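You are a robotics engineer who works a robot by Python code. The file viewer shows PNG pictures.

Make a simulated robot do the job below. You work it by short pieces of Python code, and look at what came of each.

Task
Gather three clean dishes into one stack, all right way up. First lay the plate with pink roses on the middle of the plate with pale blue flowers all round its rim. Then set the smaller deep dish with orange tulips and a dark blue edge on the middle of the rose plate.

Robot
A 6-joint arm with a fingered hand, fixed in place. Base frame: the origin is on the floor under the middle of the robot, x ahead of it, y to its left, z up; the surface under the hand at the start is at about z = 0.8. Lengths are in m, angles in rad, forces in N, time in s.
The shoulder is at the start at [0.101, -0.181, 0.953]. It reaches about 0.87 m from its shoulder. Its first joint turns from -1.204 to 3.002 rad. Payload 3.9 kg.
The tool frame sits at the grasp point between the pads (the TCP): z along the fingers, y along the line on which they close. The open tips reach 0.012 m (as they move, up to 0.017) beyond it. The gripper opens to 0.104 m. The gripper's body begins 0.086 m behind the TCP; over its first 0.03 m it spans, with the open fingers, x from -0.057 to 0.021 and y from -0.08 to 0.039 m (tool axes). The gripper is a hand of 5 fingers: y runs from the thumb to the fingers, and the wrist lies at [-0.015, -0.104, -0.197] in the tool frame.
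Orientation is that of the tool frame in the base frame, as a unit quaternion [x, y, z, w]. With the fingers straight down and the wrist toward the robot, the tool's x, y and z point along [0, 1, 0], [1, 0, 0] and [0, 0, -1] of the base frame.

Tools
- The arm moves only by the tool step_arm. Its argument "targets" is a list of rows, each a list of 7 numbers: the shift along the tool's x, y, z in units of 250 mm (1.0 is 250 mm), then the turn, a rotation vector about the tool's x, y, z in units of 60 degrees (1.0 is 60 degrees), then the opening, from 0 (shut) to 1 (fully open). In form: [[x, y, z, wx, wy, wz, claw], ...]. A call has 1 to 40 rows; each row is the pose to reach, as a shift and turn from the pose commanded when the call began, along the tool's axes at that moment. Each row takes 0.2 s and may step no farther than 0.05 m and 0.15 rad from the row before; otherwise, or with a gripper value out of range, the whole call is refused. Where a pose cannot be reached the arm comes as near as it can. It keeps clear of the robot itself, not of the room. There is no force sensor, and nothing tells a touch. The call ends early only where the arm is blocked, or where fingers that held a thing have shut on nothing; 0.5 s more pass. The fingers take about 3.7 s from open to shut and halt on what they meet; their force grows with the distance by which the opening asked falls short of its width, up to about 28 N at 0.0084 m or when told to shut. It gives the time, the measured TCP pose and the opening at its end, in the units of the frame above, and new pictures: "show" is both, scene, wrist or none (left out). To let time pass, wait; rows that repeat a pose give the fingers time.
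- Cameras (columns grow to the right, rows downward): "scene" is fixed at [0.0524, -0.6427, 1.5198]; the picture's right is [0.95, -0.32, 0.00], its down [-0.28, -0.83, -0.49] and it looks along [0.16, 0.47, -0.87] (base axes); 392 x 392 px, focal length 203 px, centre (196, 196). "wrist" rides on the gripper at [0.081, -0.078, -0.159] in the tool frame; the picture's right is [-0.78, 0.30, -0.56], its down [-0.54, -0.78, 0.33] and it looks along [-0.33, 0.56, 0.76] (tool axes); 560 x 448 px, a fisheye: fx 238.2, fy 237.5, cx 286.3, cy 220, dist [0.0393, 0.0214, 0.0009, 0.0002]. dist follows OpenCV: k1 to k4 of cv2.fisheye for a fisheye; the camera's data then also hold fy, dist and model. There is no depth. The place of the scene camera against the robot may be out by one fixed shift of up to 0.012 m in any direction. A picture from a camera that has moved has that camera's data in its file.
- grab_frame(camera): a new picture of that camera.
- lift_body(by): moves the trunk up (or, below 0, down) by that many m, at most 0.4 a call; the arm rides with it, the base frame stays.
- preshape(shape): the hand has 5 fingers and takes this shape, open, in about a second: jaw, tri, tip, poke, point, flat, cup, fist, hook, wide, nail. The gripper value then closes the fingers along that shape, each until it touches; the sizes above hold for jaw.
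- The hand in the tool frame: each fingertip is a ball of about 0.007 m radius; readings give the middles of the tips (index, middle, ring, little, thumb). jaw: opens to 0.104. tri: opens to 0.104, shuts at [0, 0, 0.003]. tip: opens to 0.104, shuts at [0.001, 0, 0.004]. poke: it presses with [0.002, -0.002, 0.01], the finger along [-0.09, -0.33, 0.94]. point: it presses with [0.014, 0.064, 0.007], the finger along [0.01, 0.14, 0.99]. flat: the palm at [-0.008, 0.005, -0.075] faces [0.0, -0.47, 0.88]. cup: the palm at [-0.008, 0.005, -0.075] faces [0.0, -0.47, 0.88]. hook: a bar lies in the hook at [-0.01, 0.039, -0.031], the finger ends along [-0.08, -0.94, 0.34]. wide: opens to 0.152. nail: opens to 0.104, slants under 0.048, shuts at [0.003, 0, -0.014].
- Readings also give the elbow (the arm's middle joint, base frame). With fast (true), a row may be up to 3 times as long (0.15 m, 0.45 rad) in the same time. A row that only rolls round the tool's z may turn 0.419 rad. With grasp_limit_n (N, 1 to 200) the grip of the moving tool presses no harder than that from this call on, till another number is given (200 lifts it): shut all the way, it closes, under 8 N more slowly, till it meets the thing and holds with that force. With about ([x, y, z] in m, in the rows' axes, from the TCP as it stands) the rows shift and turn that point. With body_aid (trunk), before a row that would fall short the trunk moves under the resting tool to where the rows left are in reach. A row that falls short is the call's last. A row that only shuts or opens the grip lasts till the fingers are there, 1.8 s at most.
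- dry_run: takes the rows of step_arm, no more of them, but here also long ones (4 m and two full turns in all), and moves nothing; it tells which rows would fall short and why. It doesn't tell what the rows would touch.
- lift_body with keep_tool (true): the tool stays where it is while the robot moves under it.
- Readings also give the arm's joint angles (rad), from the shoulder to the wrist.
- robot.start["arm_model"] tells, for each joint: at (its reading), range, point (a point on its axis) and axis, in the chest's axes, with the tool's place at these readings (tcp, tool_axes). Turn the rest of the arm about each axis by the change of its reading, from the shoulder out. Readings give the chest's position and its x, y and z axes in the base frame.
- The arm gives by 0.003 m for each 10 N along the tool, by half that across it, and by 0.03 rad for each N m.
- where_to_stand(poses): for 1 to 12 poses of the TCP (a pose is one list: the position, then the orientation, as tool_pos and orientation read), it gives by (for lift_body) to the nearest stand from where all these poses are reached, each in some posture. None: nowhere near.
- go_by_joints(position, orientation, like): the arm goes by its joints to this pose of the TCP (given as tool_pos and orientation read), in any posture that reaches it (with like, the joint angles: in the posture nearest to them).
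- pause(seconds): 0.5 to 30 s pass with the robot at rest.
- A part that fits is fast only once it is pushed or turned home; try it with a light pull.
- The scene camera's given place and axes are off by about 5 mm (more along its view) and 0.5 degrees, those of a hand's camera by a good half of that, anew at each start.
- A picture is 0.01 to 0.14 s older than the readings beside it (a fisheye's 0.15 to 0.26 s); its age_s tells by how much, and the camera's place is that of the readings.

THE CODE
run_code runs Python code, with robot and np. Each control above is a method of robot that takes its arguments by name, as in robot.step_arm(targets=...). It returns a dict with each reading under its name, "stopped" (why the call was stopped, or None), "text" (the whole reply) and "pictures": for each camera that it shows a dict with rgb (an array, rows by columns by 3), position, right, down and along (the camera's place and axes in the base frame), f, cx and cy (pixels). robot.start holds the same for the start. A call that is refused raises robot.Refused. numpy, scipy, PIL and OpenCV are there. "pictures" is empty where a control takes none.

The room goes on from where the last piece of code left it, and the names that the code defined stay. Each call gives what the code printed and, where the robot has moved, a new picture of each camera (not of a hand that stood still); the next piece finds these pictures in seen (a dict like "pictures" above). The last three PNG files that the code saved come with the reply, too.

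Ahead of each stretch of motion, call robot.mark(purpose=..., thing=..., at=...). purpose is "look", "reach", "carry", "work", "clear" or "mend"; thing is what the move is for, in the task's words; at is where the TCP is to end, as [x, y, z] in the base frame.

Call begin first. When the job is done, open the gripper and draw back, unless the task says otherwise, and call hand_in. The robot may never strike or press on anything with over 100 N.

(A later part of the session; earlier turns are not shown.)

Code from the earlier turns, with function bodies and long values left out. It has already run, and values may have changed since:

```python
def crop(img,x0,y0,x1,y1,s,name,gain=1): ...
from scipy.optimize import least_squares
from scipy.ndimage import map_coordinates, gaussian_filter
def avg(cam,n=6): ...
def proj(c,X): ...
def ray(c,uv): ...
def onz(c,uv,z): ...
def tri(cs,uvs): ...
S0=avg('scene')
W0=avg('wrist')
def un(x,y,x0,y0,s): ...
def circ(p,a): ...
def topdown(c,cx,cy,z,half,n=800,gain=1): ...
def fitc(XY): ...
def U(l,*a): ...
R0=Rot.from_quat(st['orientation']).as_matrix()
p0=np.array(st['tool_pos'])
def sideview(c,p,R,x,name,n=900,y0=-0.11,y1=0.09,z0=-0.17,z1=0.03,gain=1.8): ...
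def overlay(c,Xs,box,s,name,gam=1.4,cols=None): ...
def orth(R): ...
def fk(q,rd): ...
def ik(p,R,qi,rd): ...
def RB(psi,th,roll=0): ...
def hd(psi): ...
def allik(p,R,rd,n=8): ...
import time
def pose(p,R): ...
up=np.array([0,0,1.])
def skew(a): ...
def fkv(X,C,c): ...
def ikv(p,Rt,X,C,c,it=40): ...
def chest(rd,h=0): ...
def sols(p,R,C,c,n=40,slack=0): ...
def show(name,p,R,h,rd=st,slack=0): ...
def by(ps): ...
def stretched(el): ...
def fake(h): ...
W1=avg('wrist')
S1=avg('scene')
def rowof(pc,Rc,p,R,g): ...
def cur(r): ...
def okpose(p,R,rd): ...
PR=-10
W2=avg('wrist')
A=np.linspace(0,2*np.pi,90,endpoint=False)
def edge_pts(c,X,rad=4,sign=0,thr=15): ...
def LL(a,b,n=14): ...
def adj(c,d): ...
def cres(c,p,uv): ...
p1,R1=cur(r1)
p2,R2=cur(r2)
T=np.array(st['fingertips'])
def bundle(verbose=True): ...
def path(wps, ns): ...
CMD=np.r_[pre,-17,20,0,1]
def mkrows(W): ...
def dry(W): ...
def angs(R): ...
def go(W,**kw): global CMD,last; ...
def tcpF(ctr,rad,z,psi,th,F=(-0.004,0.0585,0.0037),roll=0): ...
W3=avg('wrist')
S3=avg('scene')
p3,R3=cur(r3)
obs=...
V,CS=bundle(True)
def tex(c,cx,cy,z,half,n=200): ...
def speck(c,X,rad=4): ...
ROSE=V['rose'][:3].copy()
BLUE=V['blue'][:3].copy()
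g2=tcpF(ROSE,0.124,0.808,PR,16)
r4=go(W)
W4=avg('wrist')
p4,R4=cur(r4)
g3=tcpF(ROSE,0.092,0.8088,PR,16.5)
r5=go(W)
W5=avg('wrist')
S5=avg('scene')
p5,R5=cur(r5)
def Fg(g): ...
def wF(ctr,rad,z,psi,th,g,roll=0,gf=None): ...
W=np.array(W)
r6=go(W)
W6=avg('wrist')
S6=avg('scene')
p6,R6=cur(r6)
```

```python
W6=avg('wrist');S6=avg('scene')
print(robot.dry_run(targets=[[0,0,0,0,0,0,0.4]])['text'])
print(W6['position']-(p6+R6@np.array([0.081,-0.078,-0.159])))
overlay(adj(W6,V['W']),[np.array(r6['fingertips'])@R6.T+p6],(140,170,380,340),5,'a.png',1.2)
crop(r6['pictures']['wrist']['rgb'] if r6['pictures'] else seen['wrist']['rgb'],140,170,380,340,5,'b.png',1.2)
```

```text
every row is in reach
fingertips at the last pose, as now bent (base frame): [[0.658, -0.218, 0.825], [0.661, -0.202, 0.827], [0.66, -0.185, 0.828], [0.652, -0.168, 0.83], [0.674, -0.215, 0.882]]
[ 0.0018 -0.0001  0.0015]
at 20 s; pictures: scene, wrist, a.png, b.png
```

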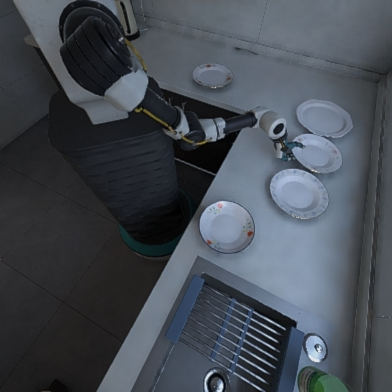

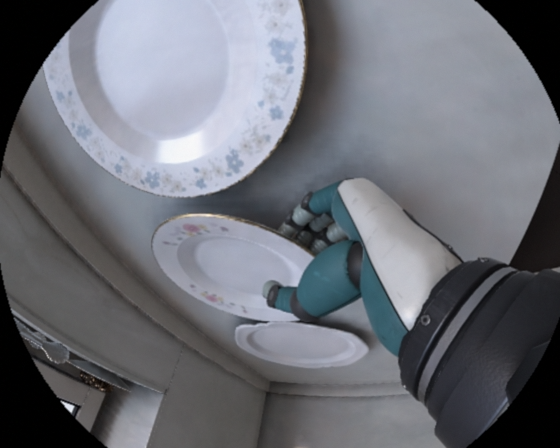

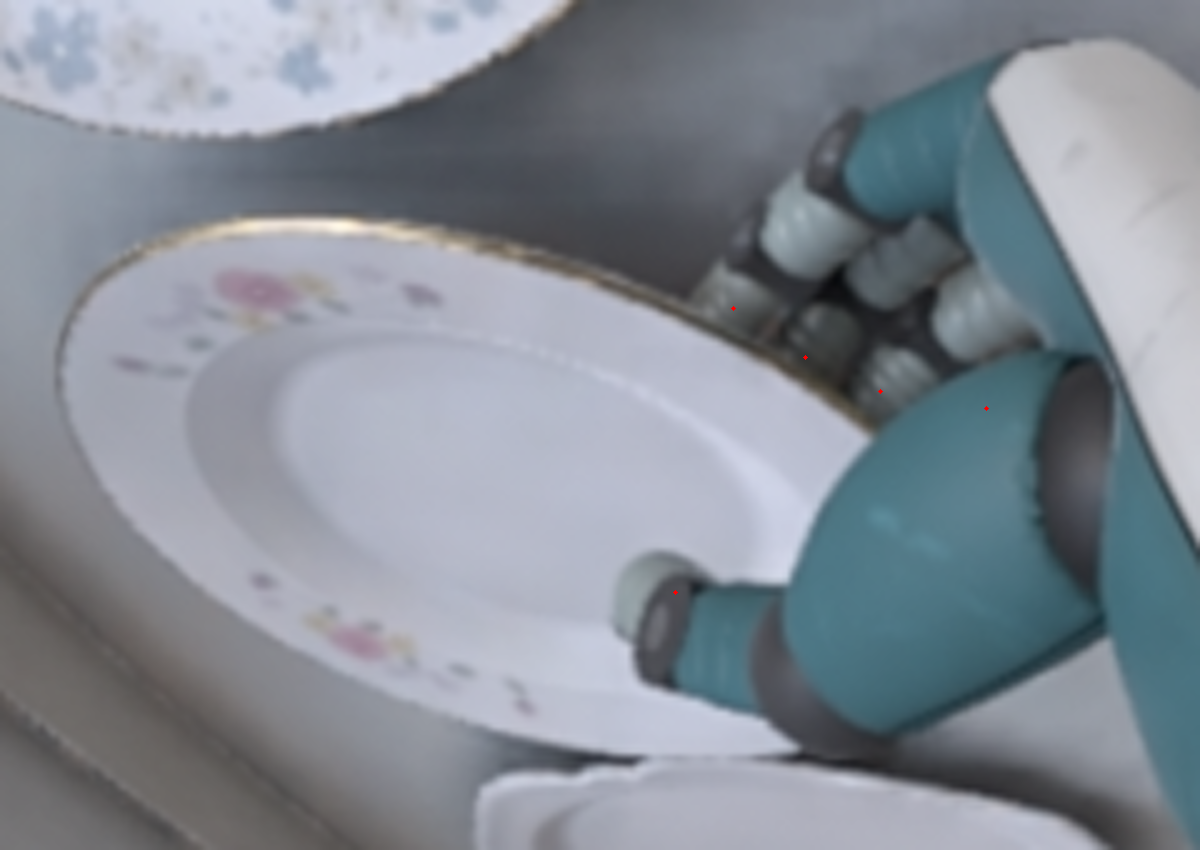

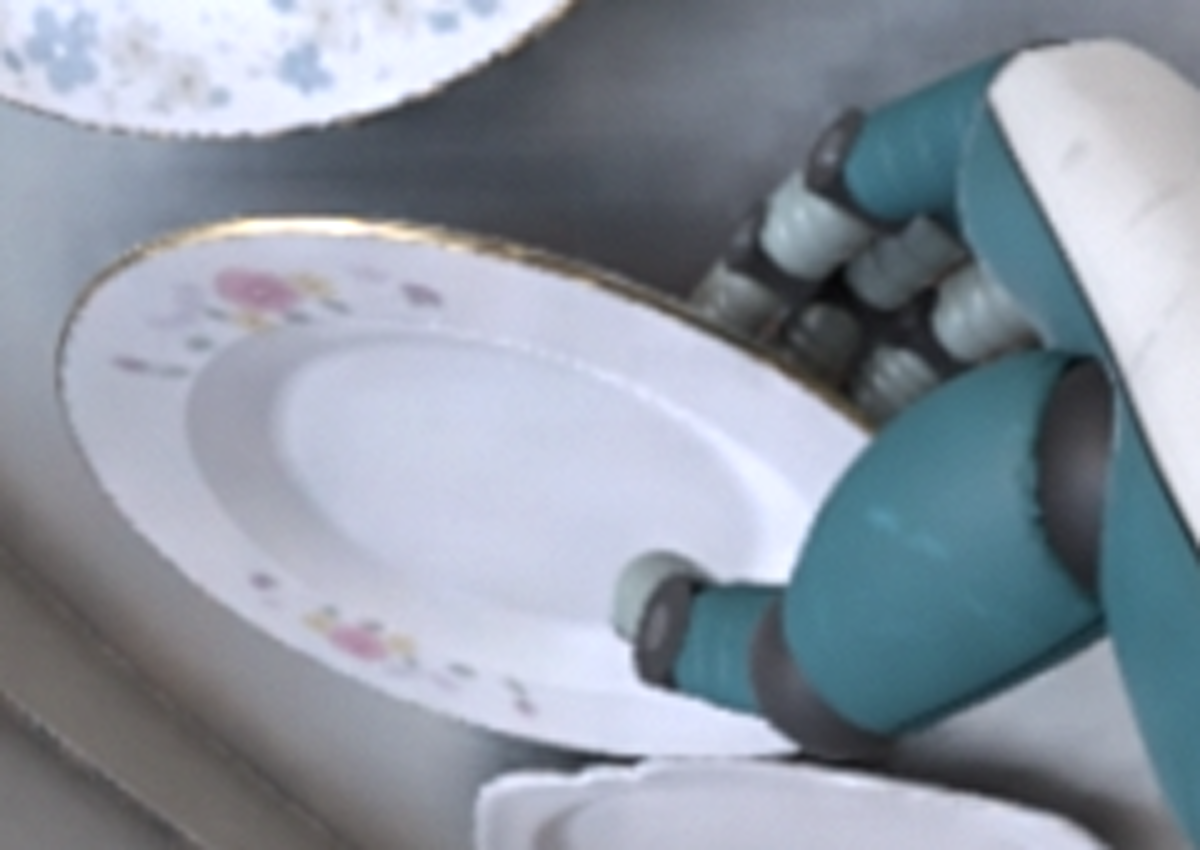

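```python
def nrm(x): 
    n=np.array([x[3],x[4],1.]);return n/np.linalg.norm(n)
def basis(n):
    a=np.cross([0,1,0],n);a/=np.linalg.norm(a);return a,np.cross(n,a)
def circ3(x,rad,A=A,dz=0):
    n=nrm(x);a,b=basis(n);return x[:3]+dz*n+rad*(np.cos(A)[:,None]*a+np.sin(A)[:,None]*b)
AA=np.linspace(0,2*np.pi,1440,endpoint=False)
def res3(c,x,rad,uv,dz=0):
    u=proj(c,circ3(x,rad,AA,dz));i=np.argmin(((uv[:,None]-u[None])**2).sum(2),1)
    t=u[(i+1)%1440]-u[i-1];t/=np.linalg.norm(t,axis=1)[:,None];d=uv-u[i]
    return d[:,0]*t[:,1]-d[:,1]*t[:,0]
def fitplate(items,x0):
    s=least_squares(lambda x:np.concatenate([res3(c,x,rad,uv,dz)/sg for c,uv,rad,dz,sg in items]),x0,loss='soft_l1',x_scale=[.01,.01,.01,.1,.1],diff_step=1e-4)
    x=s.x;print('plate',x[:3],'tilt %.1f toward az %.0f'%(np.degrees(np.arccos(nrm(x)[2])),np.degrees(np.arctan2(x[4],x[3]))),'rms %.2f'%np.sqrt(np.mean(s.fun**2)));return x
def rel(x,X):
    d=np.atleast_2d(X)-x[:3];h=d@nrm(x);return np.c_[np.linalg.norm(d-h[:,None]*nrm(x),axis=1),h]
MC=np.mean([R.T@np.array([w['right'],w['down'],w['along']]).T for w,R in [(W0,R0),(W1,R1),(W2,R2),(W3,R3),(W4,R4),(W5,R5)]],0);MC=orth(MC)
OC=np.mean([R.T@(w['position']-p) for w,R,p in [(W0,R0,p0),(W1,R1,p1),(W2,R2,p2),(W3,R3,p3),(W4,R4,p4),(W5,R5,p5)]],0);print(OC)
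OC=np.array([0.081,-0.078,-0.159])
def toolfromcam(w):
    R=orth(np.array([w['right'],w['down'],w['along']]).T)@MC.T;return w['position']-R@OC,R
uv5=U([(191,855),(225,768),(310,705),(430,681),(560,690),(690,730),(800,797),(890,885),(215,955),(290,1050),(400,1128),(520,1172)],110,20,4)
x5=fitplate([(adj(W5,V['W']),uv5,0.1133,0,1)],np.r_[ROSE,0.01,0.01])
pp,RR=toolfromcam(W5);print(rel(x5,np.array(r5['fingertips'])@RR.T+pp))
B=(140,170,5)
uv6=U([(55,375),(85,290),(170,235),(300,214),(450,228),(600,266),(720,325),(800,372),(870,425),(85,470),(180,578),(320,670),(480,730),(640,757),(760,755)],*B)
x6=fitplate([(adj(W6,V['W']),uv6,0.1133,0,1)],np.r_[ROSE,0.1,0.01])
pp,RR=toolfromcam(W6);print(rel(x6,np.array(r6['fingertips'])@RR.T+pp))
x3=fitplate([(adj(W3,V['W']),[o for o in obs if o[:2]==('W3','rose')][0][2],0.1133,0,1)],np.r_[ROSE,0.01,0.01])
sideview(adj(W6,V['W']),pp,RR,0.008,'a.png',y0=-0.07,y1=0.07,z0=-0.1,z1=0.04,gain=1.4)
```

```text
[ 0.0804 -0.0777 -0.1582]
plate [ 0.7545 -0.2259  0.8281] tilt 1.2 toward az -118 rms 0.22
[[ 0.1024 -0.0173]
 [ 0.1011 -0.0186]
 [ 0.1063 -0.0176]
 [ 0.1288 -0.0104]
 [ 0.0676  0.0951]]
plate [ 0.7654 -0.2266  0.8297] tilt 2.9 toward az -3 rms 0.26
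[[ 0.1068 -0.0082]
 [ 0.1067 -0.0077]
 [ 0.1125 -0.0074]
 [ 0.1285 -0.0067]
 [ 0.0968  0.0443]]
plate [ 0.7529 -0.2248  0.8233] tilt 1.5 toward az 164 rms 0.20
at 20 s; pictures: a.png
```

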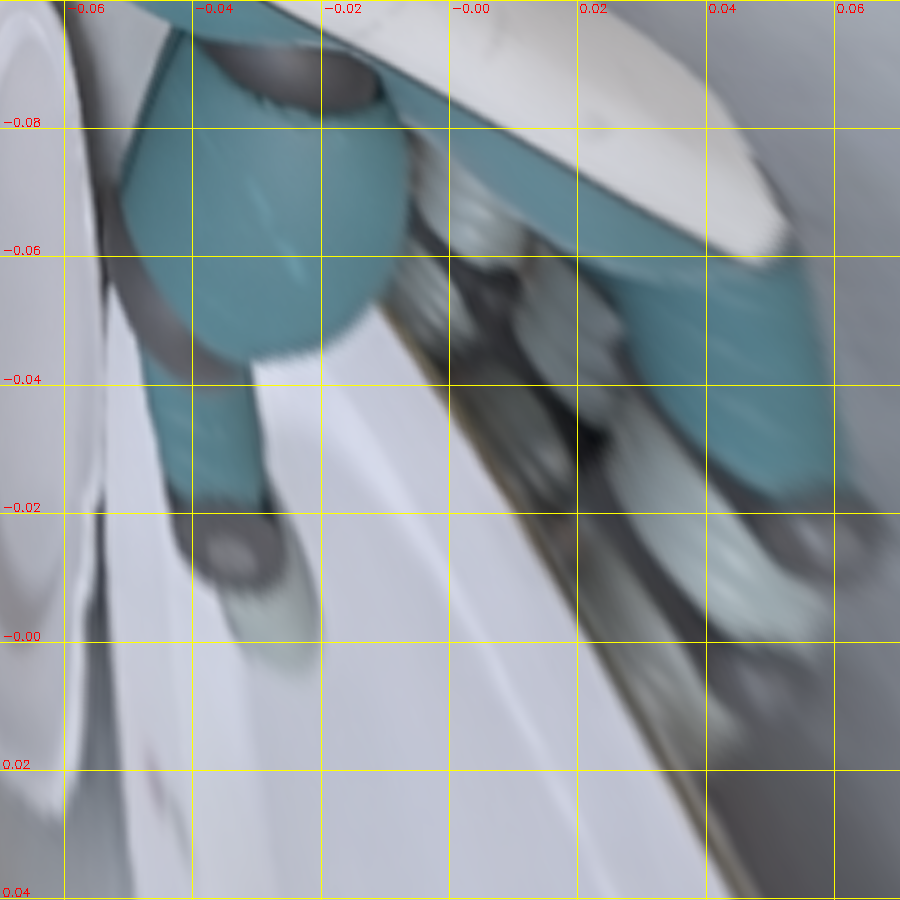

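```python
def fitplate(items,x0,foot=None,extra=None):
    def f(x):
        o=[res3(c,x,rad,uv,dz)/sg for c,uv,rad,dz,sg in items]
        if foot is not None:
            n=nrm(x);o.append([(x[2]-foot[1]*n[2]-foot[0]*np.hypot(n[0],n[1])-foot[2])/0.0007])
        if extra: o.append(extra(x))
        return np.concatenate(o)
    s=least_squares(f,x0,loss='soft_l1',x_scale=[.01,.01,.01,.1,.1],diff_step=1e-4)
    x=s.x;print('plate',x[:3],'tilt %.1f toward az %.0f'%(np.degrees(np.arccos(nrm(x)[2])),np.degrees(np.arctan2(x[4],x[3]))),'rms %.2f'%np.sqrt(np.mean(s.fun**2)));return x
x6=fitplate([(adj(W6,V['W']),uv6,0.1133,-0.001,1)],np.r_[ROSE,0.1,0.01],foot=(0.06,0.0272,0.8005))
pp,RR=toolfromcam(W6);print(rel(x6,np.array(r6['fingertips'])@RR.T+pp))
x5=fitplate([(adj(W5,V['W']),uv5,0.1133,-0.001,1)],np.r_[ROSE,0.01,0.01],foot=(0.06,0.0272,0.8005))
pp5,RR5=toolfromcam(W5);print(rel(x5,np.array(r5['fingertips'])@RR5.T+pp5))
def blob(c,u,rad=2.5):
    g=gaussian_filter(c['rgb'][...,0]-c['rgb'][...,1],0.9);s=np.linspace(-rad,rad,101);a,b=np.meshgrid(u[0]+s,u[1]+s)
    v=map_coordinates(g,[b.ravel(),a.ravel()],order=3);i=v.argmax();return np.array([a.ravel()[i],b.ravel()[i]])
for S in (S0,S3,S5,S6):
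    print([blob(S,u,3.5) for u in (un(850,375,240,110,9),un(655,530,240,110,9),un(525,272,240,110,9))])
for z in (0.824,0.8225,0.821): print(onz(CS['S'],[blob(S,un(850,375,240,110,9)) for S in (S3,S5,S6)],z))
overlay(adj(S6,V['S']),[circ3(x6,0.1133),np.array(r6['fingertips'])@RR.T+pp],(270,120,350,185),14,'a.png',1.3)
overlay(adj(W6,V['W']),[circ3(x6,0.1133),circ3(x6,0.0809,dz=-0.007),circ3(x6,0.0624,dz=-0.018),np.array(r6['fingertips'])@RR.T+pp],(140,170,380,340),5,'b.png',1.2)
```

```text
plate [ 0.7655 -0.2266  0.8307] tilt 2.9 toward az -3 rms 0.25
[[ 0.1069 -0.0092]
 [ 0.1067 -0.0086]
 [ 0.1125 -0.0083]
 [ 0.1285 -0.0076]
 [ 0.0969  0.0433]]
plate [ 0.7546 -0.2259  0.8289] tilt 1.2 toward az -120 rms 0.22
[[ 0.1026 -0.0182]
 [ 0.1012 -0.0194]
 [ 0.1064 -0.0184]
 [ 0.1289 -0.0112]
 [ 0.0677  0.0943]]
[array([333.09  , 151.1522]), array([311.1433, 169.9844]), array([296.2089, 141.1078])]
[array([333.09  , 151.1522]), array([311.0733, 169.7044]), array([296.6289, 142.6478])]
[array([334.07  , 150.9422]), array([312.2633, 169.3544]), array([299.0089, 138.2378])]
[array([334.63  , 151.1522]), array([313.9433, 169.4244]), array([298.8689, 139.4978])]
[[ 0.8423 -0.239   0.824 ]
 [ 0.8476 -0.2391  0.824 ]
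 [ 0.8488 -0.241   0.824 ]]
[[ 0.844  -0.2381  0.8225]
 [ 0.8493 -0.2382  0.8225]
 [ 0.8506 -0.2402  0.8225]]
[[ 0.8457 -0.2373  0.821 ]
 [ 0.851  -0.2374  0.821 ]
 [ 0.8523 -0.2393  0.821 ]]
at 20 s; pictures: a.png, b.png
```

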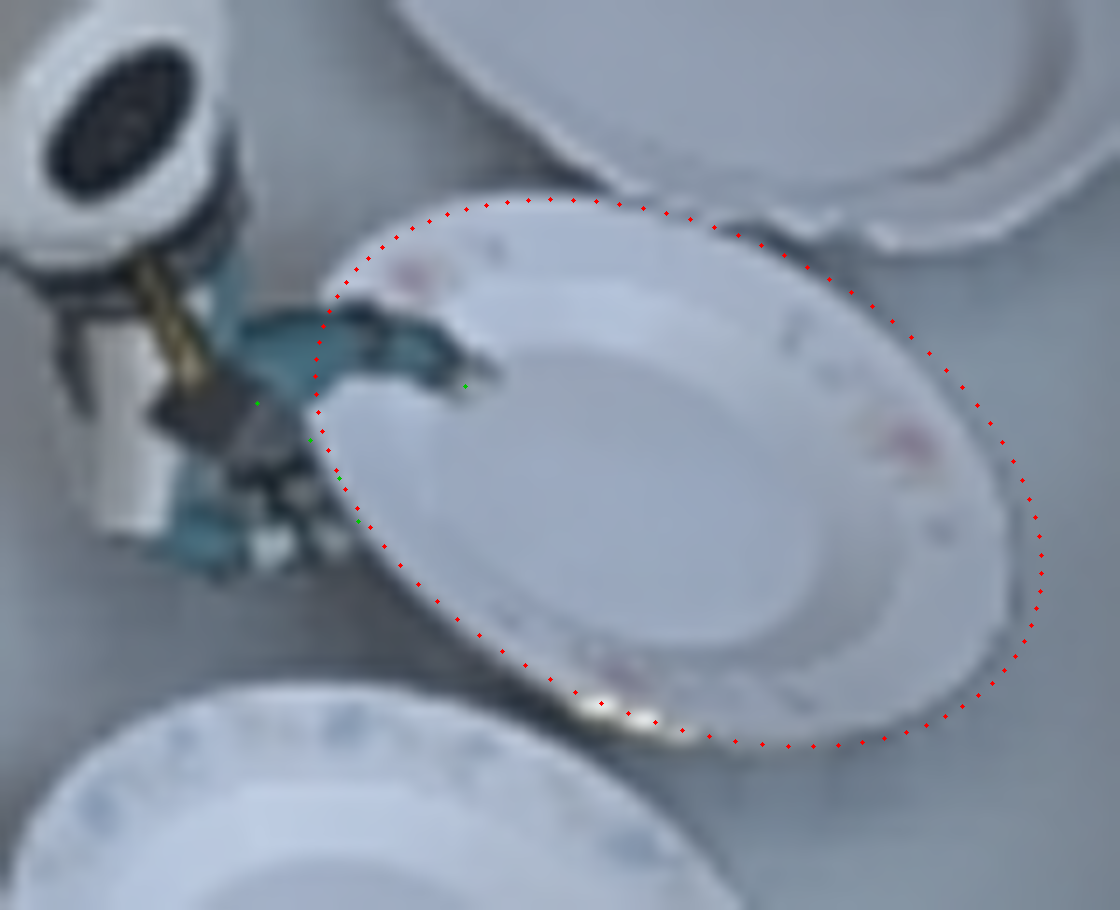

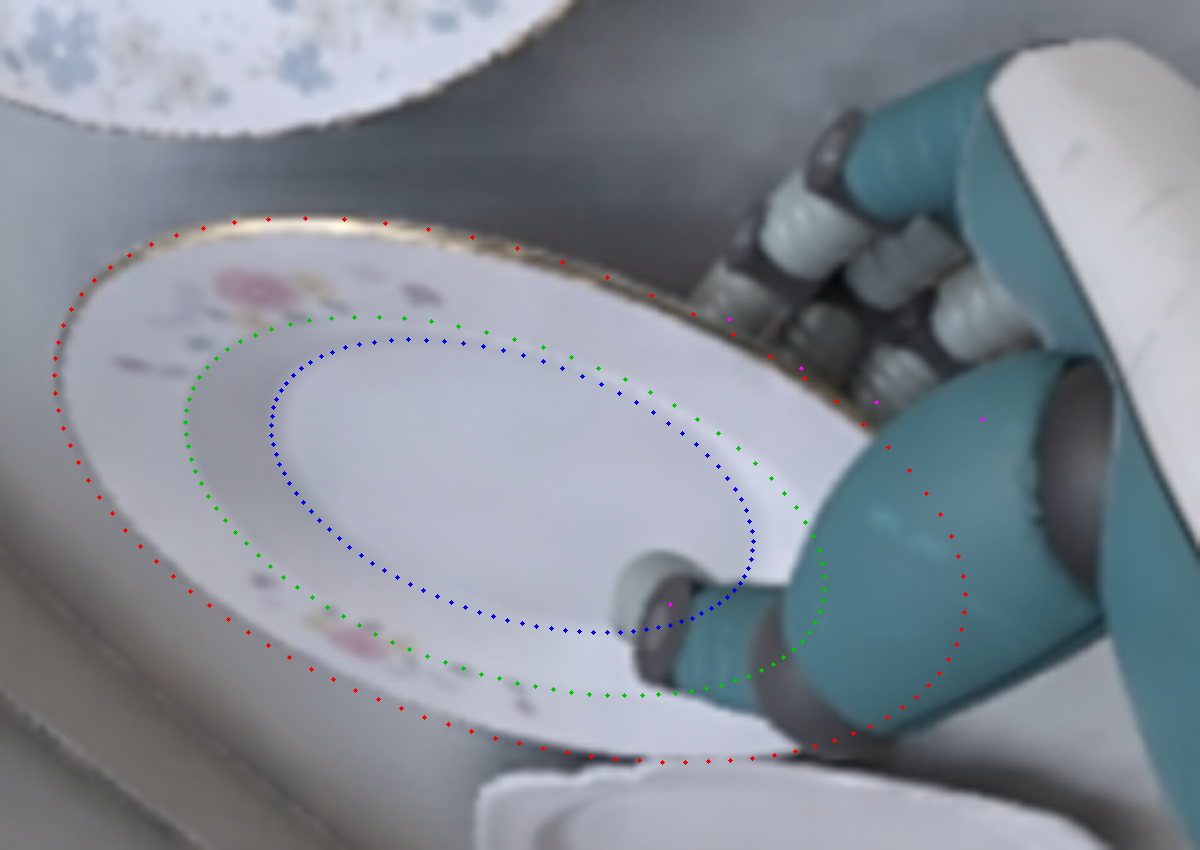

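```python
us6=U([(320,295),(400,222),(540,188),(700,222),(870,310),(970,420),(1013,540),(985,660),(890,728),(780,742),(480,632),(370,530),(305,410)],270,120,14)
ui6=U([(275,410),(310,362),(420,338),(310,490),(420,570),(550,618),(752,530),(700,440)],140,170,5)
um6=U([(186,410),(220,355),(300,326),(225,505),(330,595),(480,663),(600,690)],140,170,5)
c6=adj(W6,V['W'])
for Rr in (0.1133,0.112,0.111):
    k=Rr/0.1133
    x6=fitplate([(c6,uv6,Rr,-0.001,1),(c6,ui6,0.0624*k,-0.018,1.5),(c6,um6,0.0809*k,-0.007,1.5),(CS['S'],us6,Rr,0,0.5)],np.r_[ROSE,0.1,0.01],foot=(0.06,0.0272,0.8005))
    print(rel(x6,np.array(r6['fingertips'])@RR.T+pp)-[Rr,0])
overlay(adj(S0,V['S']),[circ(V['rose'],A)],(270,120,350,185),14,'a.png',1.3)
```

```text
plate [ 0.7611 -0.2255  0.8327] tilt 4.1 toward az -5 rms 0.77
[[-0.0112 -0.0132]
 [-0.0114 -0.0127]
 [-0.0055 -0.0124]
 [ 0.0106 -0.012 ]
 [-0.0201  0.0395]]
plate [ 0.7599 -0.2262  0.8334] tilt 3.8 toward az -6 rms 0.83
[[-0.0111 -0.0133]
 [-0.0111 -0.0128]
 [-0.0051 -0.0126]
 [ 0.0111 -0.0121]
 [-0.0202  0.0394]]
plate [ 0.7589 -0.2268  0.834 ] tilt 3.5 toward az -7 rms 0.95
[[-0.011  -0.0134]
 [-0.0109 -0.0129]
 [-0.0048 -0.0127]
 [ 0.0116 -0.0122]
 [-0.0203  0.0392]]
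at 20 s; pictures: a.png
```

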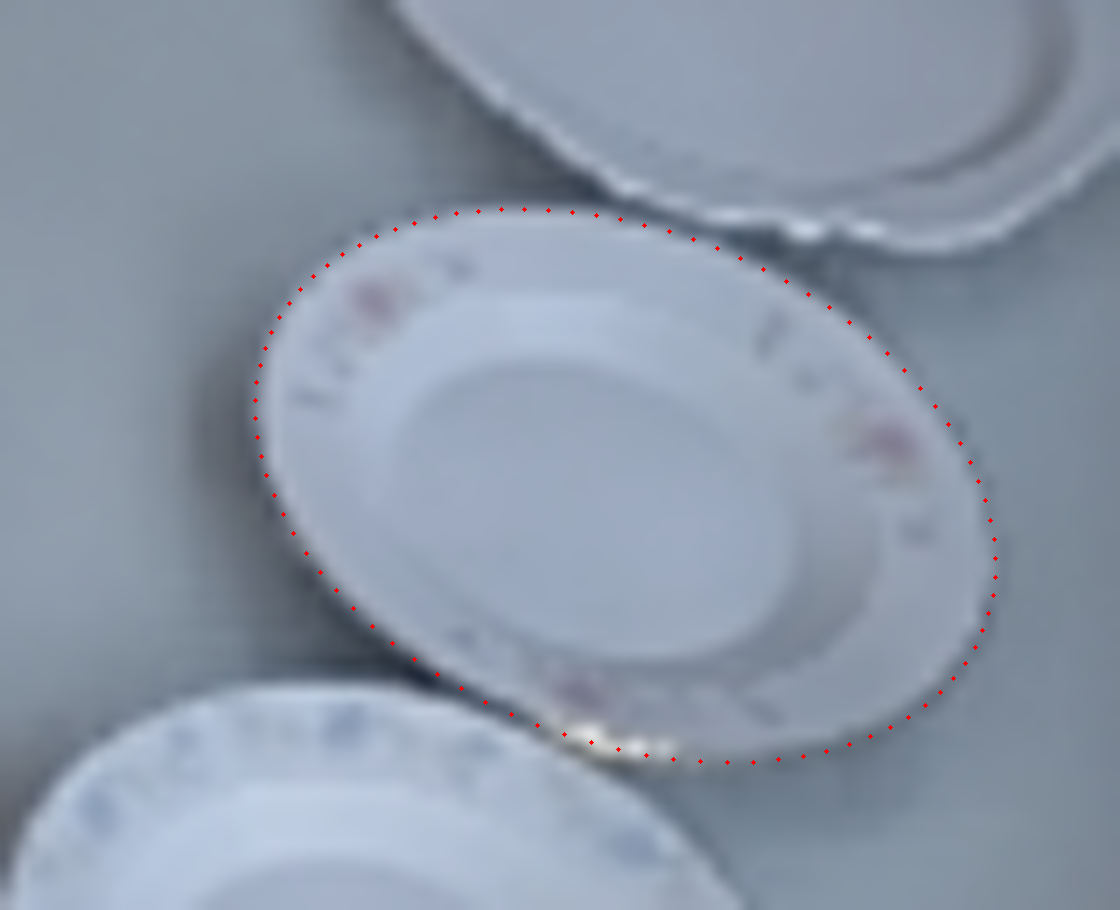

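```python
def Fg(g): return (-0.004,0.0075+0.051*g,0.0037)
W=[]
for s in np.linspace(0,1,9)[1:]:
    g=0.4-0.37*s
    W.append(wF(ROSE,0.0902-0.0085*s,0.8275+0.0155*s,PR,15.5-0.5*s,g))
for i in range(3): W.append(np.r_[W[-1][:6],0])
W=np.array(W);print(W[[0,3,7]])
r7=go(W)
time.sleep(1.0)
W7=avg('wrist');S7=avg('scene');p7,R7=cur(r7)
pp,RR=toolfromcam(W7)
overlay(adj(W7,V['W']),[np.array(r7['fingertips'])@RR.T+pp],(140,170,380,340),5,'a.png',1.2)
crop(S7['rgb'],270,120,350,185,14,'b.png',1.4)
sideview(adj(W7,V['W']),pp,RR,0.008,'c.png',y0=-0.07,y1=0.07,z0=-0.1,z1=0.04,gain=1.4)
```

```text
[[  0.6635  -0.2133   0.855  -10.      15.4375   0.       0.3538]
 [  0.6647  -0.2135   0.854  -10.      15.25     0.       0.215 ]
 [  0.6664  -0.2138   0.8527 -10.      15.       0.       0.03  ]]
t: 22.2
tool_pos: [0.6663, -0.2127, 0.8524]
orientation: [-0.512, 0.609, -0.465, 0.39]
width: 0.0127
shape: jaw
fingertips: [[0.0078, 0.0141, 0.004], [-0.0115, 0.0151, 0.0037], [-0.0261, 0.0139, -0.0012], [-0.0426, 0.0112, -0.0118], [0.003, 0.0019, -0.002]]
joint angles: [0.531, -0.141, 0.0, 1.011, -0.318, -0.902, -2.822]
elbow: [0.2, -0.1347, 1.0361]
joints allow a turn about the tool's z of: [1.92, -1.396]
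trunk travel left (down, up): [-0.406, 0.051]
chest position: [-0.0251, -0.0031, 1.3032]
chest axes: [[1.0, 0.0, -0.0093], [0.0, 1.0, 0.0017], [0.0093, -0.0017, 1.0]]
stopped None meas-cmd [-0.0001  0.0011 -0.0003] [-9.94 15.33 -0.07]
tips [[ 0.6651 -0.2204  0.8378]
 [ 0.6679 -0.2013  0.8368]
 [ 0.666  -0.1862  0.8393]
 [ 0.6595 -0.1683  0.8447]
 [ 0.6634 -0.2152  0.8511]]
at 22 s; pictures: scene, wrist, a.png, b.png, c.png
```

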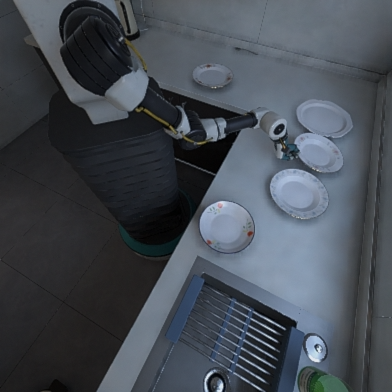

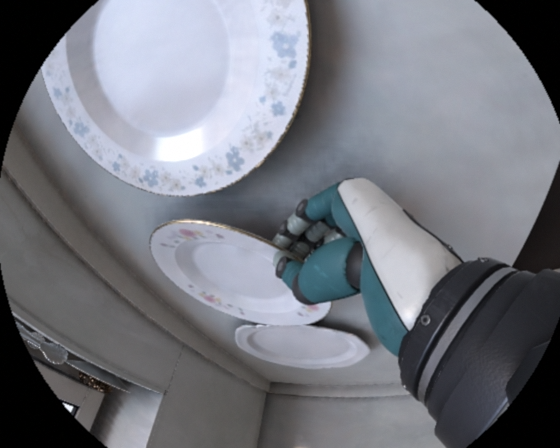

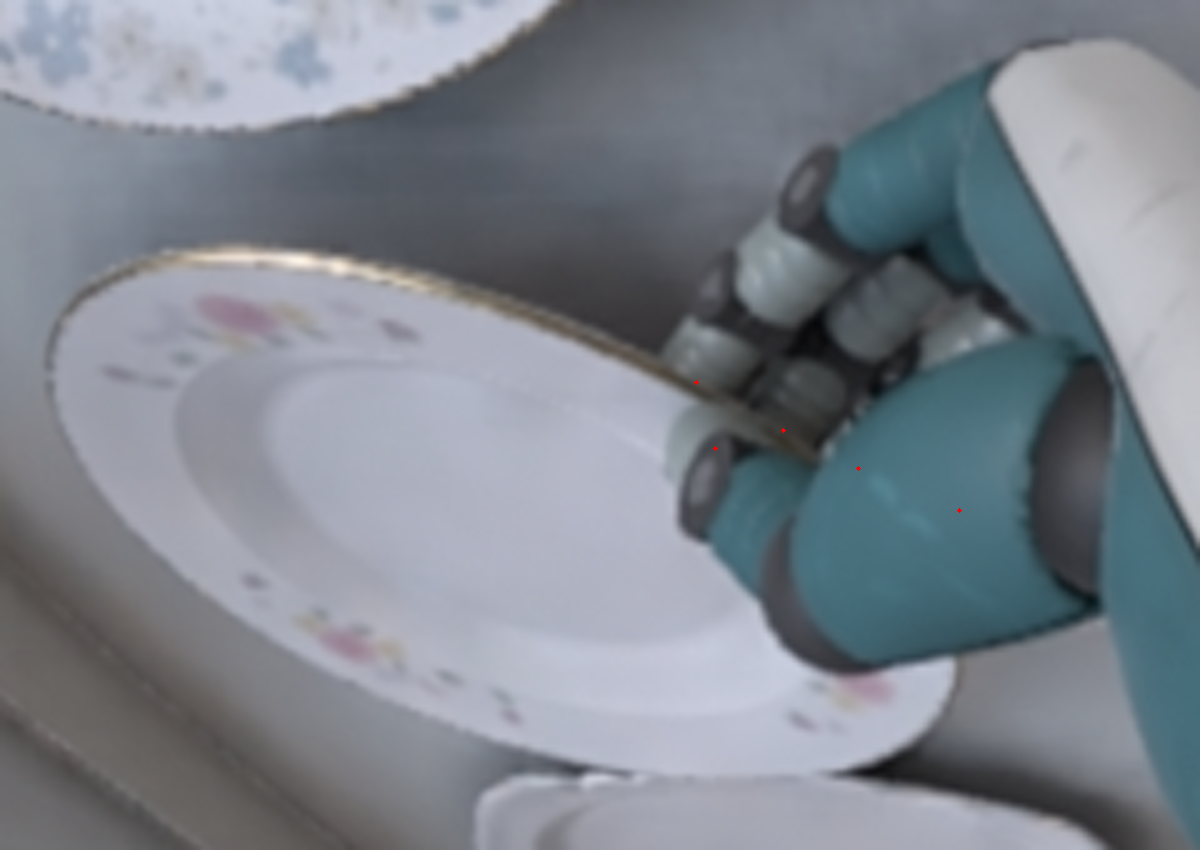

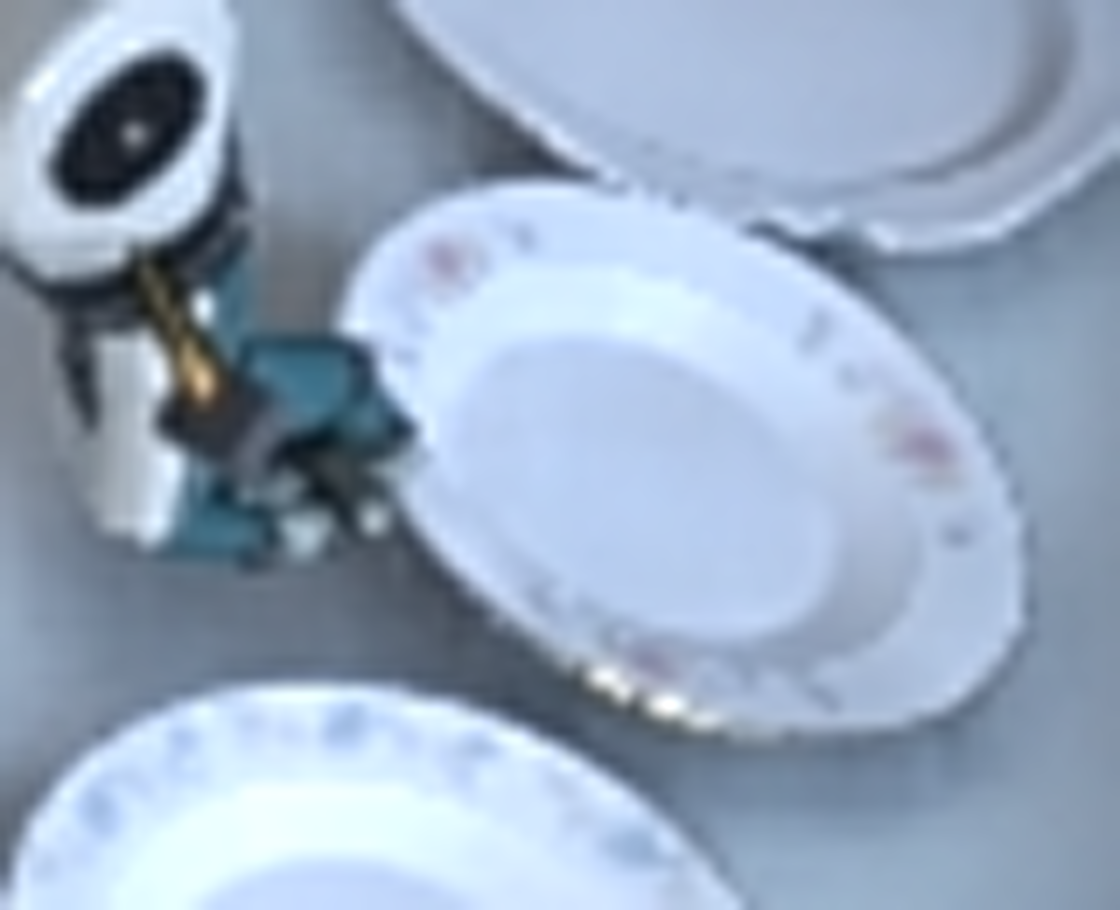

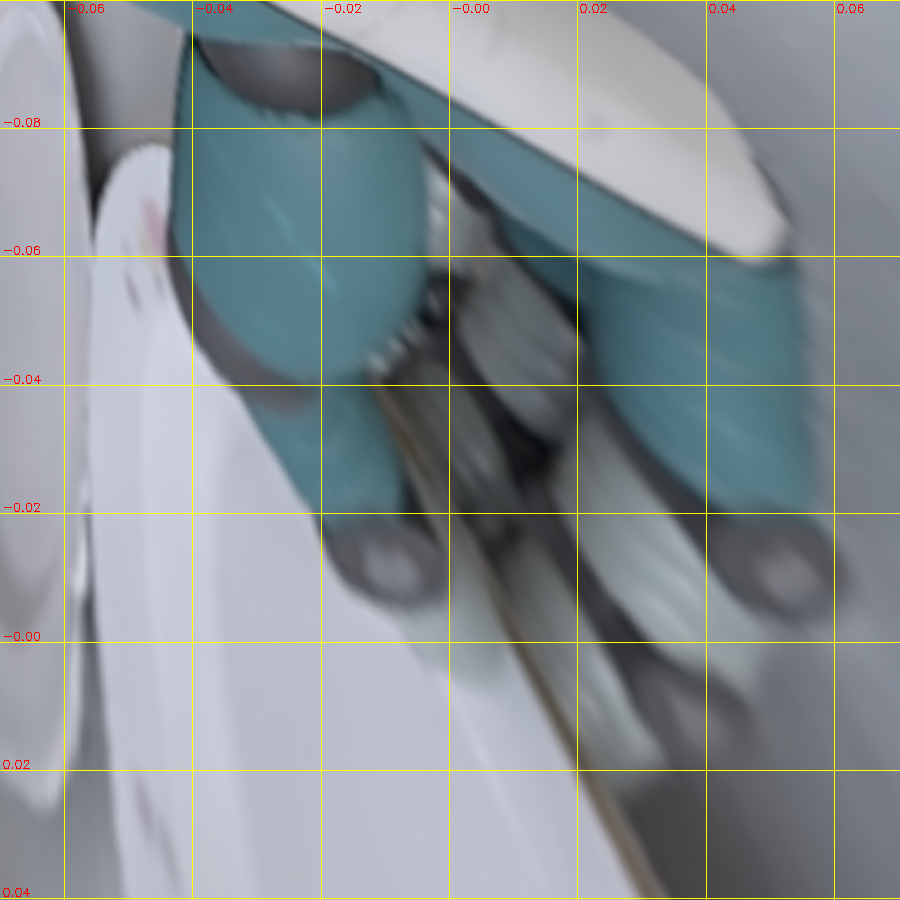

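```python
print(robot.dry_run(targets=[[0,0,0,0,0,0,0]])['text'])
uv7=U([(47,375),(70,305),(140,260),(240,243),(380,262),(520,303),(650,362),(730,405),(810,455),(80,465),(180,578),(320,675),(480,742),(640,772),(800,776),(900,750),(945,712),(958,670)],*B)
ui7=U([(262,425),(295,380),(390,365),(300,505),(410,585),(550,635),(660,645),(740,625)],*B)
um7=U([(176,420),(210,368),(290,348),(215,505),(330,603),(480,675),(680,716),(790,700)],*B)
us7=U([(340,320),(375,245),(450,195),(540,178),(690,212),(860,305),(970,410),(1026,540),(995,655),(900,720),(780,737),(510,625),(420,530)],270,120,14)
c7=adj(W7,V['W'])
x7=fitplate([(c7,uv7,0.1133,-0.001,1),(c7,ui7,0.0624,-0.018,1.5),(c7,um7,0.0809,-0.007,1.5),(CS['S'],us7,0.1133,0,0.5)],np.r_[ROSE,0.1,0.01],foot=(0.06,0.0272,0.8005))
print(rel(x7,np.array(r7['fingertips'])@RR.T+pp)-[0.1133,0])
x7b=fitplate([(c7,uv7,0.1133,-0.001,1),(c7,ui7,0.0624,-0.018,1.5),(c7,um7,0.0809,-0.007,1.5)],x7)
print(rel(x7b,np.array(r7['fingertips'])@RR.T+pp)-[0.1133,0])
overlay(c7,[circ3(x7,0.1133,AA[::4]),np.array(r7['fingertips'])@RR.T+pp],(255,205,335,295),12,'a.png',1.5)
```

```text
every row is in reach
fingertips at the last pose, as now bent (base frame): [[0.664, -0.222, 0.838], [0.668, -0.203, 0.837], [0.667, -0.186, 0.839], [0.659, -0.169, 0.844], [0.664, -0.216, 0.851]]
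plate [ 0.7662 -0.2277  0.8353] tilt 7.2 toward az -20 rms 0.83
[[-0.0128 -0.0108]
 [-0.0125 -0.0122]
 [-0.0056 -0.0106]
 [ 0.0086 -0.0068]
 [-0.009   0.002 ]]
plate [ 0.7672 -0.2281  0.835 ] tilt 7.0 toward az -22 rms 0.67
[[-0.0117 -0.0101]
 [-0.0114 -0.0116]
 [-0.0045 -0.01  ]
 [ 0.0097 -0.0062]
 [-0.0079  0.0027]]
at 22 s; pictures: scene, wrist, a.png
```

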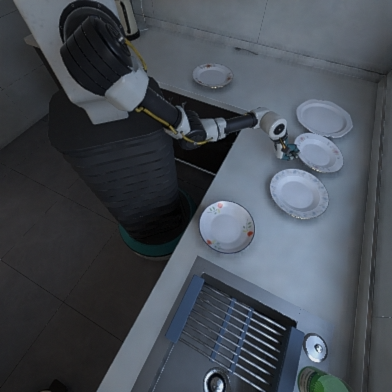

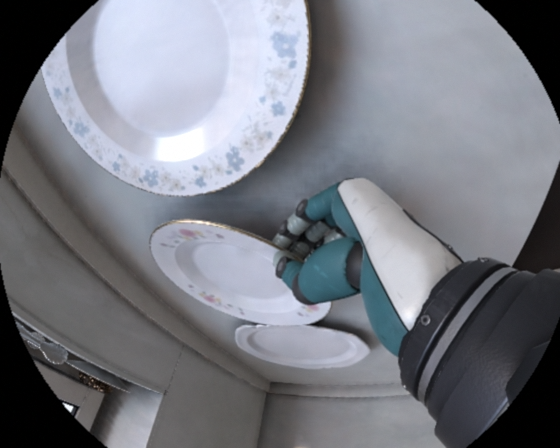

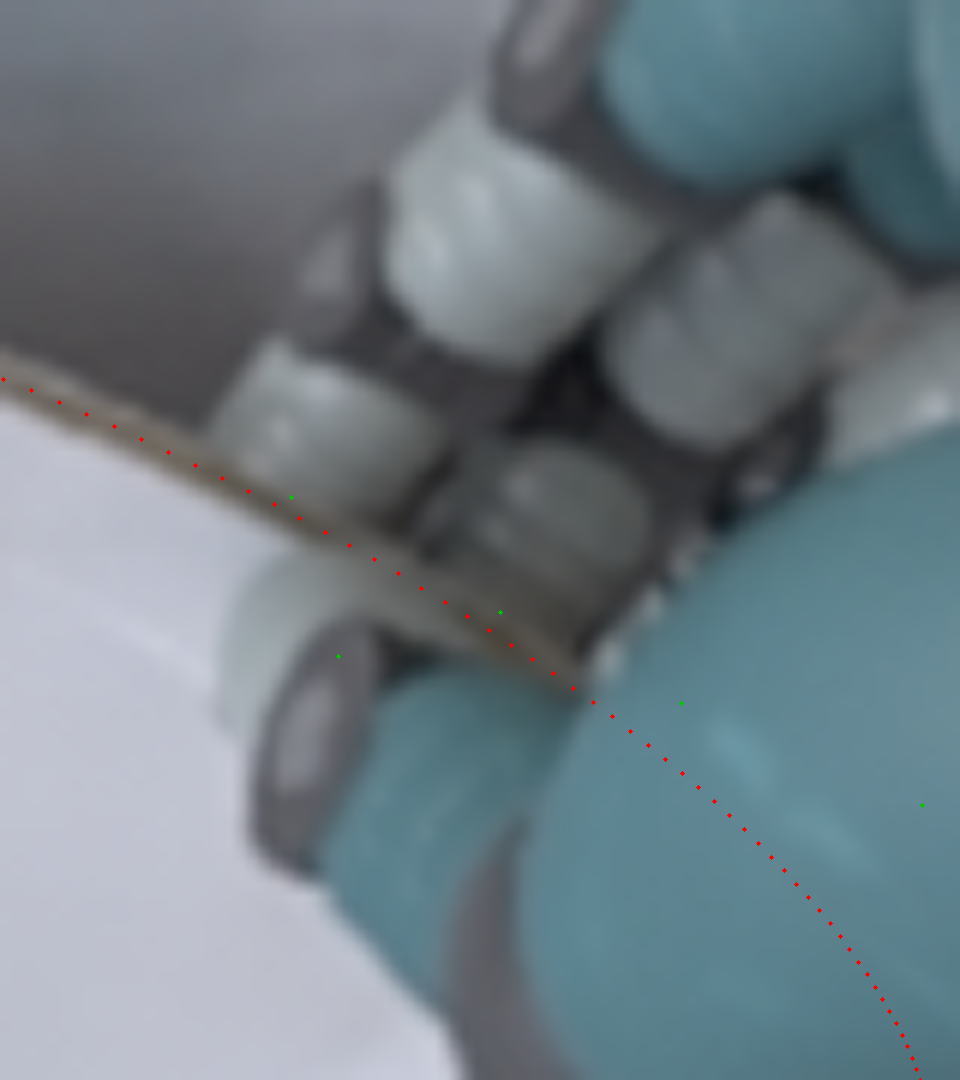

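```python
cT=dict(W7);cT['position']=OC;cT['right'],cT['down'],cT['along']=MC.T;cT=adj(cT,V['W'])
def onx(c,uv,x):
    d=ray(c,uv);return c['position']+d*((x-c['position'][0])/d[:,0])[:,None]
pip=np.array([un(392,315,275,170,12),un(829,152,*B),un(805,186,*B)]);dip=np.array([un(238,385,275,170,12),un(745,237,*B),un(711,290,*B)])
tp=np.array([[0.0577,0.0033],[0.030,0.0038],[0.0141,0.004]])
for xd in (0.012,0.014,0.016,0.018):
    D=onx(cT,dip,xd)[:,1:];v=tp-D
    print('xd',xd,D.round(4).tolist(),np.linalg.norm(v,axis=1),np.degrees(np.arctan2(-v[:,0],v[:,1])).round())
    for xp in (xd+0.002,xd+0.004):
        Pp=onx(cT,pip,xp)[:,1:];v=D-Pp
        print('    xp',round(xp,3),Pp.round(4).tolist(),np.linalg.norm(v,axis=1),np.degrees(np.arctan2(-v[:,0],v[:,1])).round())
pp1,RR1=toolfromcam(W1);Sa=adj(S1,V['S']);sT=dict(Sa);sT['position']=R1.T@(Sa['position']-p1)
for k in ('right','down','along'): sT[k]=R1.T@Sa[k]
for nm,u,xs in [('idx tip',(680,212),[0.006]),('idx dip',(715,130),[0.0,0.002]),('mid tip',(728,260),[-0.0105]),('mid dip ring',(790,150),[-0.0105]),('ring tip',(788,275),[-0.028]),('ring dip',(845,180),[-0.028]),('lit tip',(897,190),[-0.0435]),('lit dip',(932,125),[-0.051])]:
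    print(nm,[onx(sT,un(*u,215,0,7),x)[0] for x in xs])
sideview(Sa,p1,R1,-0.0105,'a.png',y0=0.02,y1=0.11,z0=-0.06,z1=0.03,gain=1.6)
sideview(adj(W6,V['W']),*toolfromcam(W6),-0.0105,'b.png',y0=0.0,y1=0.09,z0=-0.06,z1=0.03,gain=1.8)
```

```text
xd 0.012 [[0.0597, -0.0031], [0.0407, -0.0031], [0.0309, 0.0026]] [0.0067 0.0128 0.0169] [17. 57. 85.]
    xp 0.014 [[0.0515, -0.0281], [0.0469, -0.0274], [0.0414, -0.0231]] [0.0263 0.0251 0.0278] [-18.  14.  22.]
    xp 0.016 [[0.0477, -0.0319], [0.0433, -0.0313], [0.0379, -0.0271]] [0.0312 0.0283 0.0305] [-23.   5.  13.]
xd 0.014 [[0.0557, -0.0075], [0.0373, -0.0076], [0.0278, -0.002]] [0.011  0.0135 0.0149] [-10.  33.  66.]
    xp 0.016 [[0.0477, -0.0319], [0.0433, -0.0313], [0.0379, -0.0271]] [0.0257 0.0244 0.0271] [-18.  14.  22.]
    xp 0.018 [[0.0439, -0.0358], [0.0396, -0.0352], [0.0344, -0.0311]] [0.0306 0.0277 0.0298] [-23.   5.  13.]
xd 0.016 [[0.0518, -0.012], [0.0339, -0.012], [0.0246, -0.0066]] [0.0164 0.0163 0.015 ] [-21.  14.  45.]
    xp 0.018 [[0.0439, -0.0358], [0.0396, -0.0352], [0.0344, -0.0311]] [0.0251 0.0238 0.0264] [-18.  14.  22.]
    xp 0.02 [[0.0401, -0.0397], [0.0359, -0.0391], [0.0309, -0.0351]] [0.0301 0.0271 0.0292] [-23.   4.  12.]
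xd 0.018 [[0.0479, -0.0165], [0.0305, -0.0165], [0.0215, -0.0113]] [0.0221 0.0203 0.017 ] [-26.   1.  26.]
    xp 0.02 [[0.0401, -0.0397], [0.0359, -0.0391], [0.0309, -0.0351]] [0.0245 0.0232 0.0257] [-19.  13.  21.]
    xp 0.022 [[0.0362, -0.0435], [0.0322, -0.0429], [0.0273, -0.0392]] [0.0295 0.0265 0.0285] [-23.   4.  12.]
idx tip [array([0.006 , 0.0584, 0.003 ])]
idx dip [array([ 0.    ,  0.0528, -0.0132]), array([ 0.002 ,  0.0547, -0.0123])]
mid tip [array([-0.0105,  0.0601,  0.005 ])]
mid dip ring [array([-0.0105,  0.0628, -0.0128])]
ring tip [array([-0.028 ,  0.0588,  0.0001])]
ring dip [array([-0.028 ,  0.0611, -0.0148])]
lit tip [array([-0.0435,  0.0572, -0.0195])]
lit dip [array([-0.051 ,  0.0487, -0.0322])]
at 22 s; pictures: a.png, b.png
```

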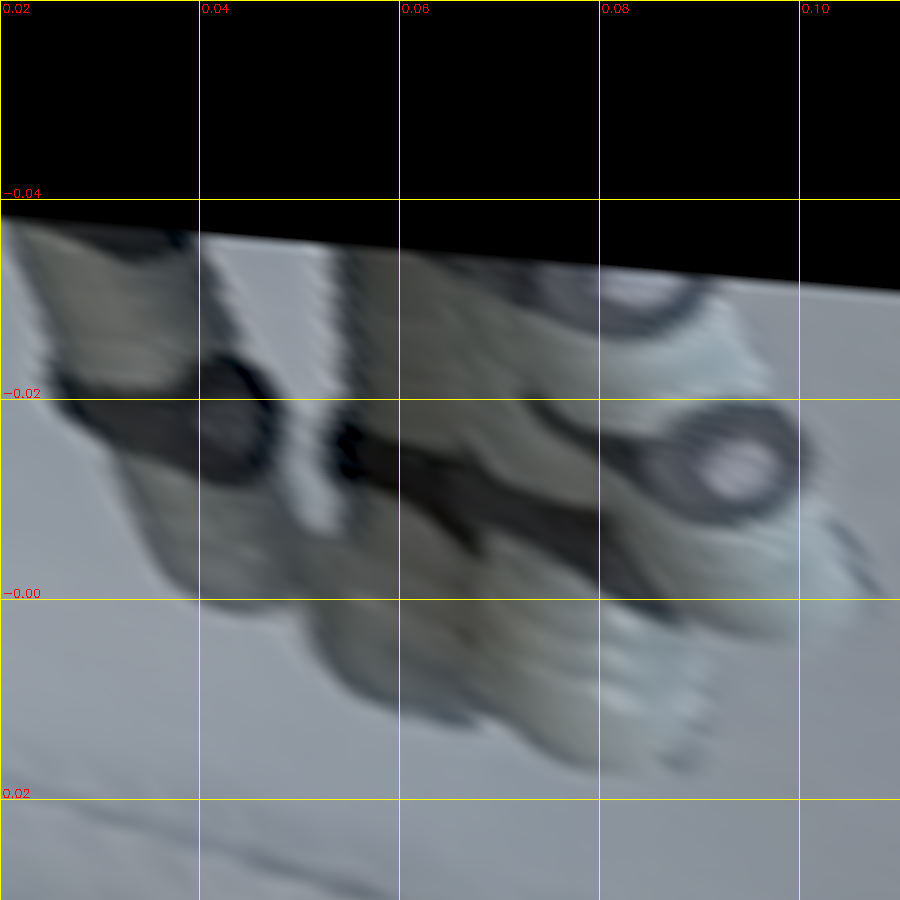

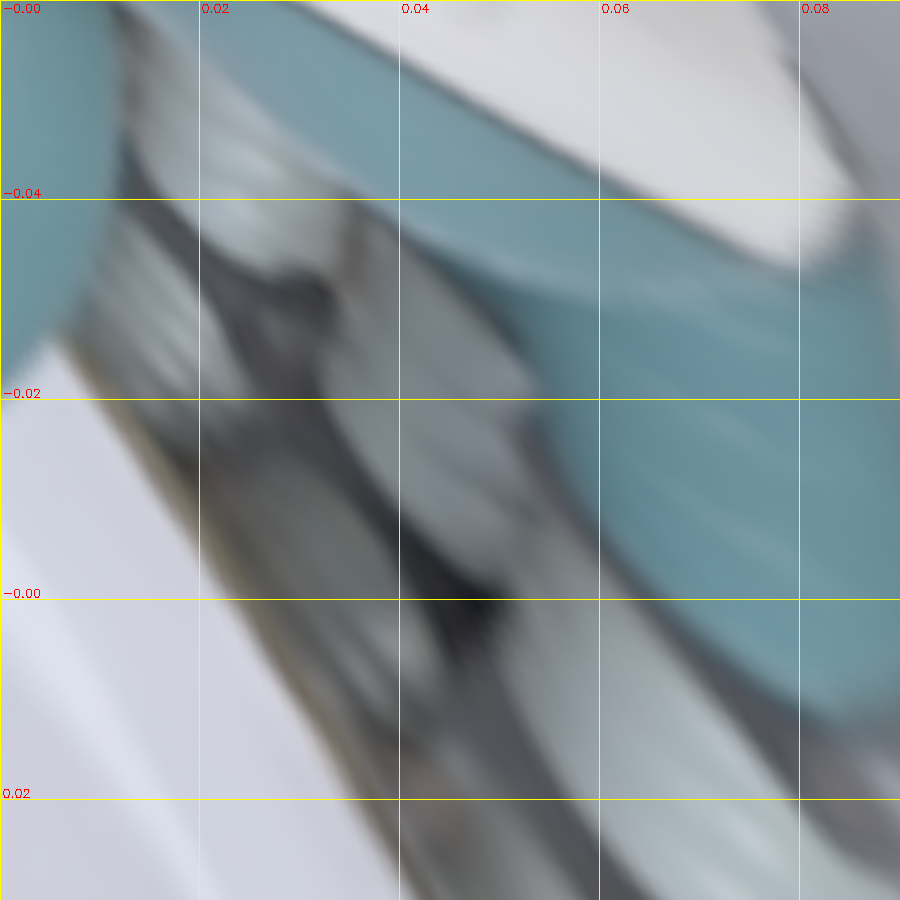

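```python
PIN=np.array([0,0.008,0.001])
def wP(pt,psi,th,g,roll=0,P=None): return np.r_[np.array(pt)-RB(psi,th,roll)@(PIN if P is None else np.array(P)),psi,th,roll,g]
def pinpt(P=None): return CMD[:3]+RB(*CMD[3:6])@(PIN if P is None else np.array(P))
pt=pinpt()
robot.mark(purpose='carry',thing='plate with pink roses',at=[float(v) for v in BLUE-0.10*hd(-18)+0.045*up])
W=path([CMD,wP(pt+0.0025*hd(PR)+0.009*up,PR,3,0)],[7])
r8=go(W)
time.sleep(0.6)
W8=avg('wrist');S8=avg('scene');p8,R8=cur(r8)
pp,RR=toolfromcam(W8)
overlay(adj(W8,V['W']),[np.array(r8['fingertips'])@RR.T+pp],(140,150,380,340),5,'a.png',1.2)
crop(S8['rgb'],270,120,350,185,14,'b.png',1.4)
overlay(adj(W8,V['W']),[np.array(r8['fingertips'])@RR.T+pp],(255,205,335,295),12,'c.png',1.5)
```

```text
t: 24.1
tool_pos: [0.6676, -0.2149, 0.8614]
orientation: [-0.466, 0.558, -0.527, 0.44]
width: 0.009
shape: jaw
fingertips: [[0.0077, 0.0118, 0.0027], [-0.0117, 0.0115, 0.0024], [-0.0276, 0.01, -0.0013], [-0.0418, 0.0097, -0.012], [0.0038, 0.0042, -0.0022]]
joint angles: [0.443, -0.147, 0.0, 1.03, -0.459, -0.644, -2.712]
elbow: [0.1768, -0.1311, 1.0172]
joints allow a turn about the tool's z of: [1.222, -1.222]
trunk travel left (down, up): [-0.406, 0.051]
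chest position: [-0.0253, -0.0031, 1.3032]
chest axes: [[1.0, 0.0, -0.0092], [0.0, 1.0, 0.0017], [0.0092, -0.0017, 1.0]]
stopped None meas-cmd [ 0.0004 -0.001  -0.0003] [-10.27   3.28  -0.01]
tips [[ 0.6682 -0.2228  0.8495]
 [ 0.6714 -0.2037  0.8498]
 [ 0.6707 -0.1874  0.8515]
 [ 0.6627 -0.1715  0.8524]
 [ 0.6645 -0.2182  0.8573]]
at 24 s; pictures: scene, wrist, a.png, b.png, c.png
```

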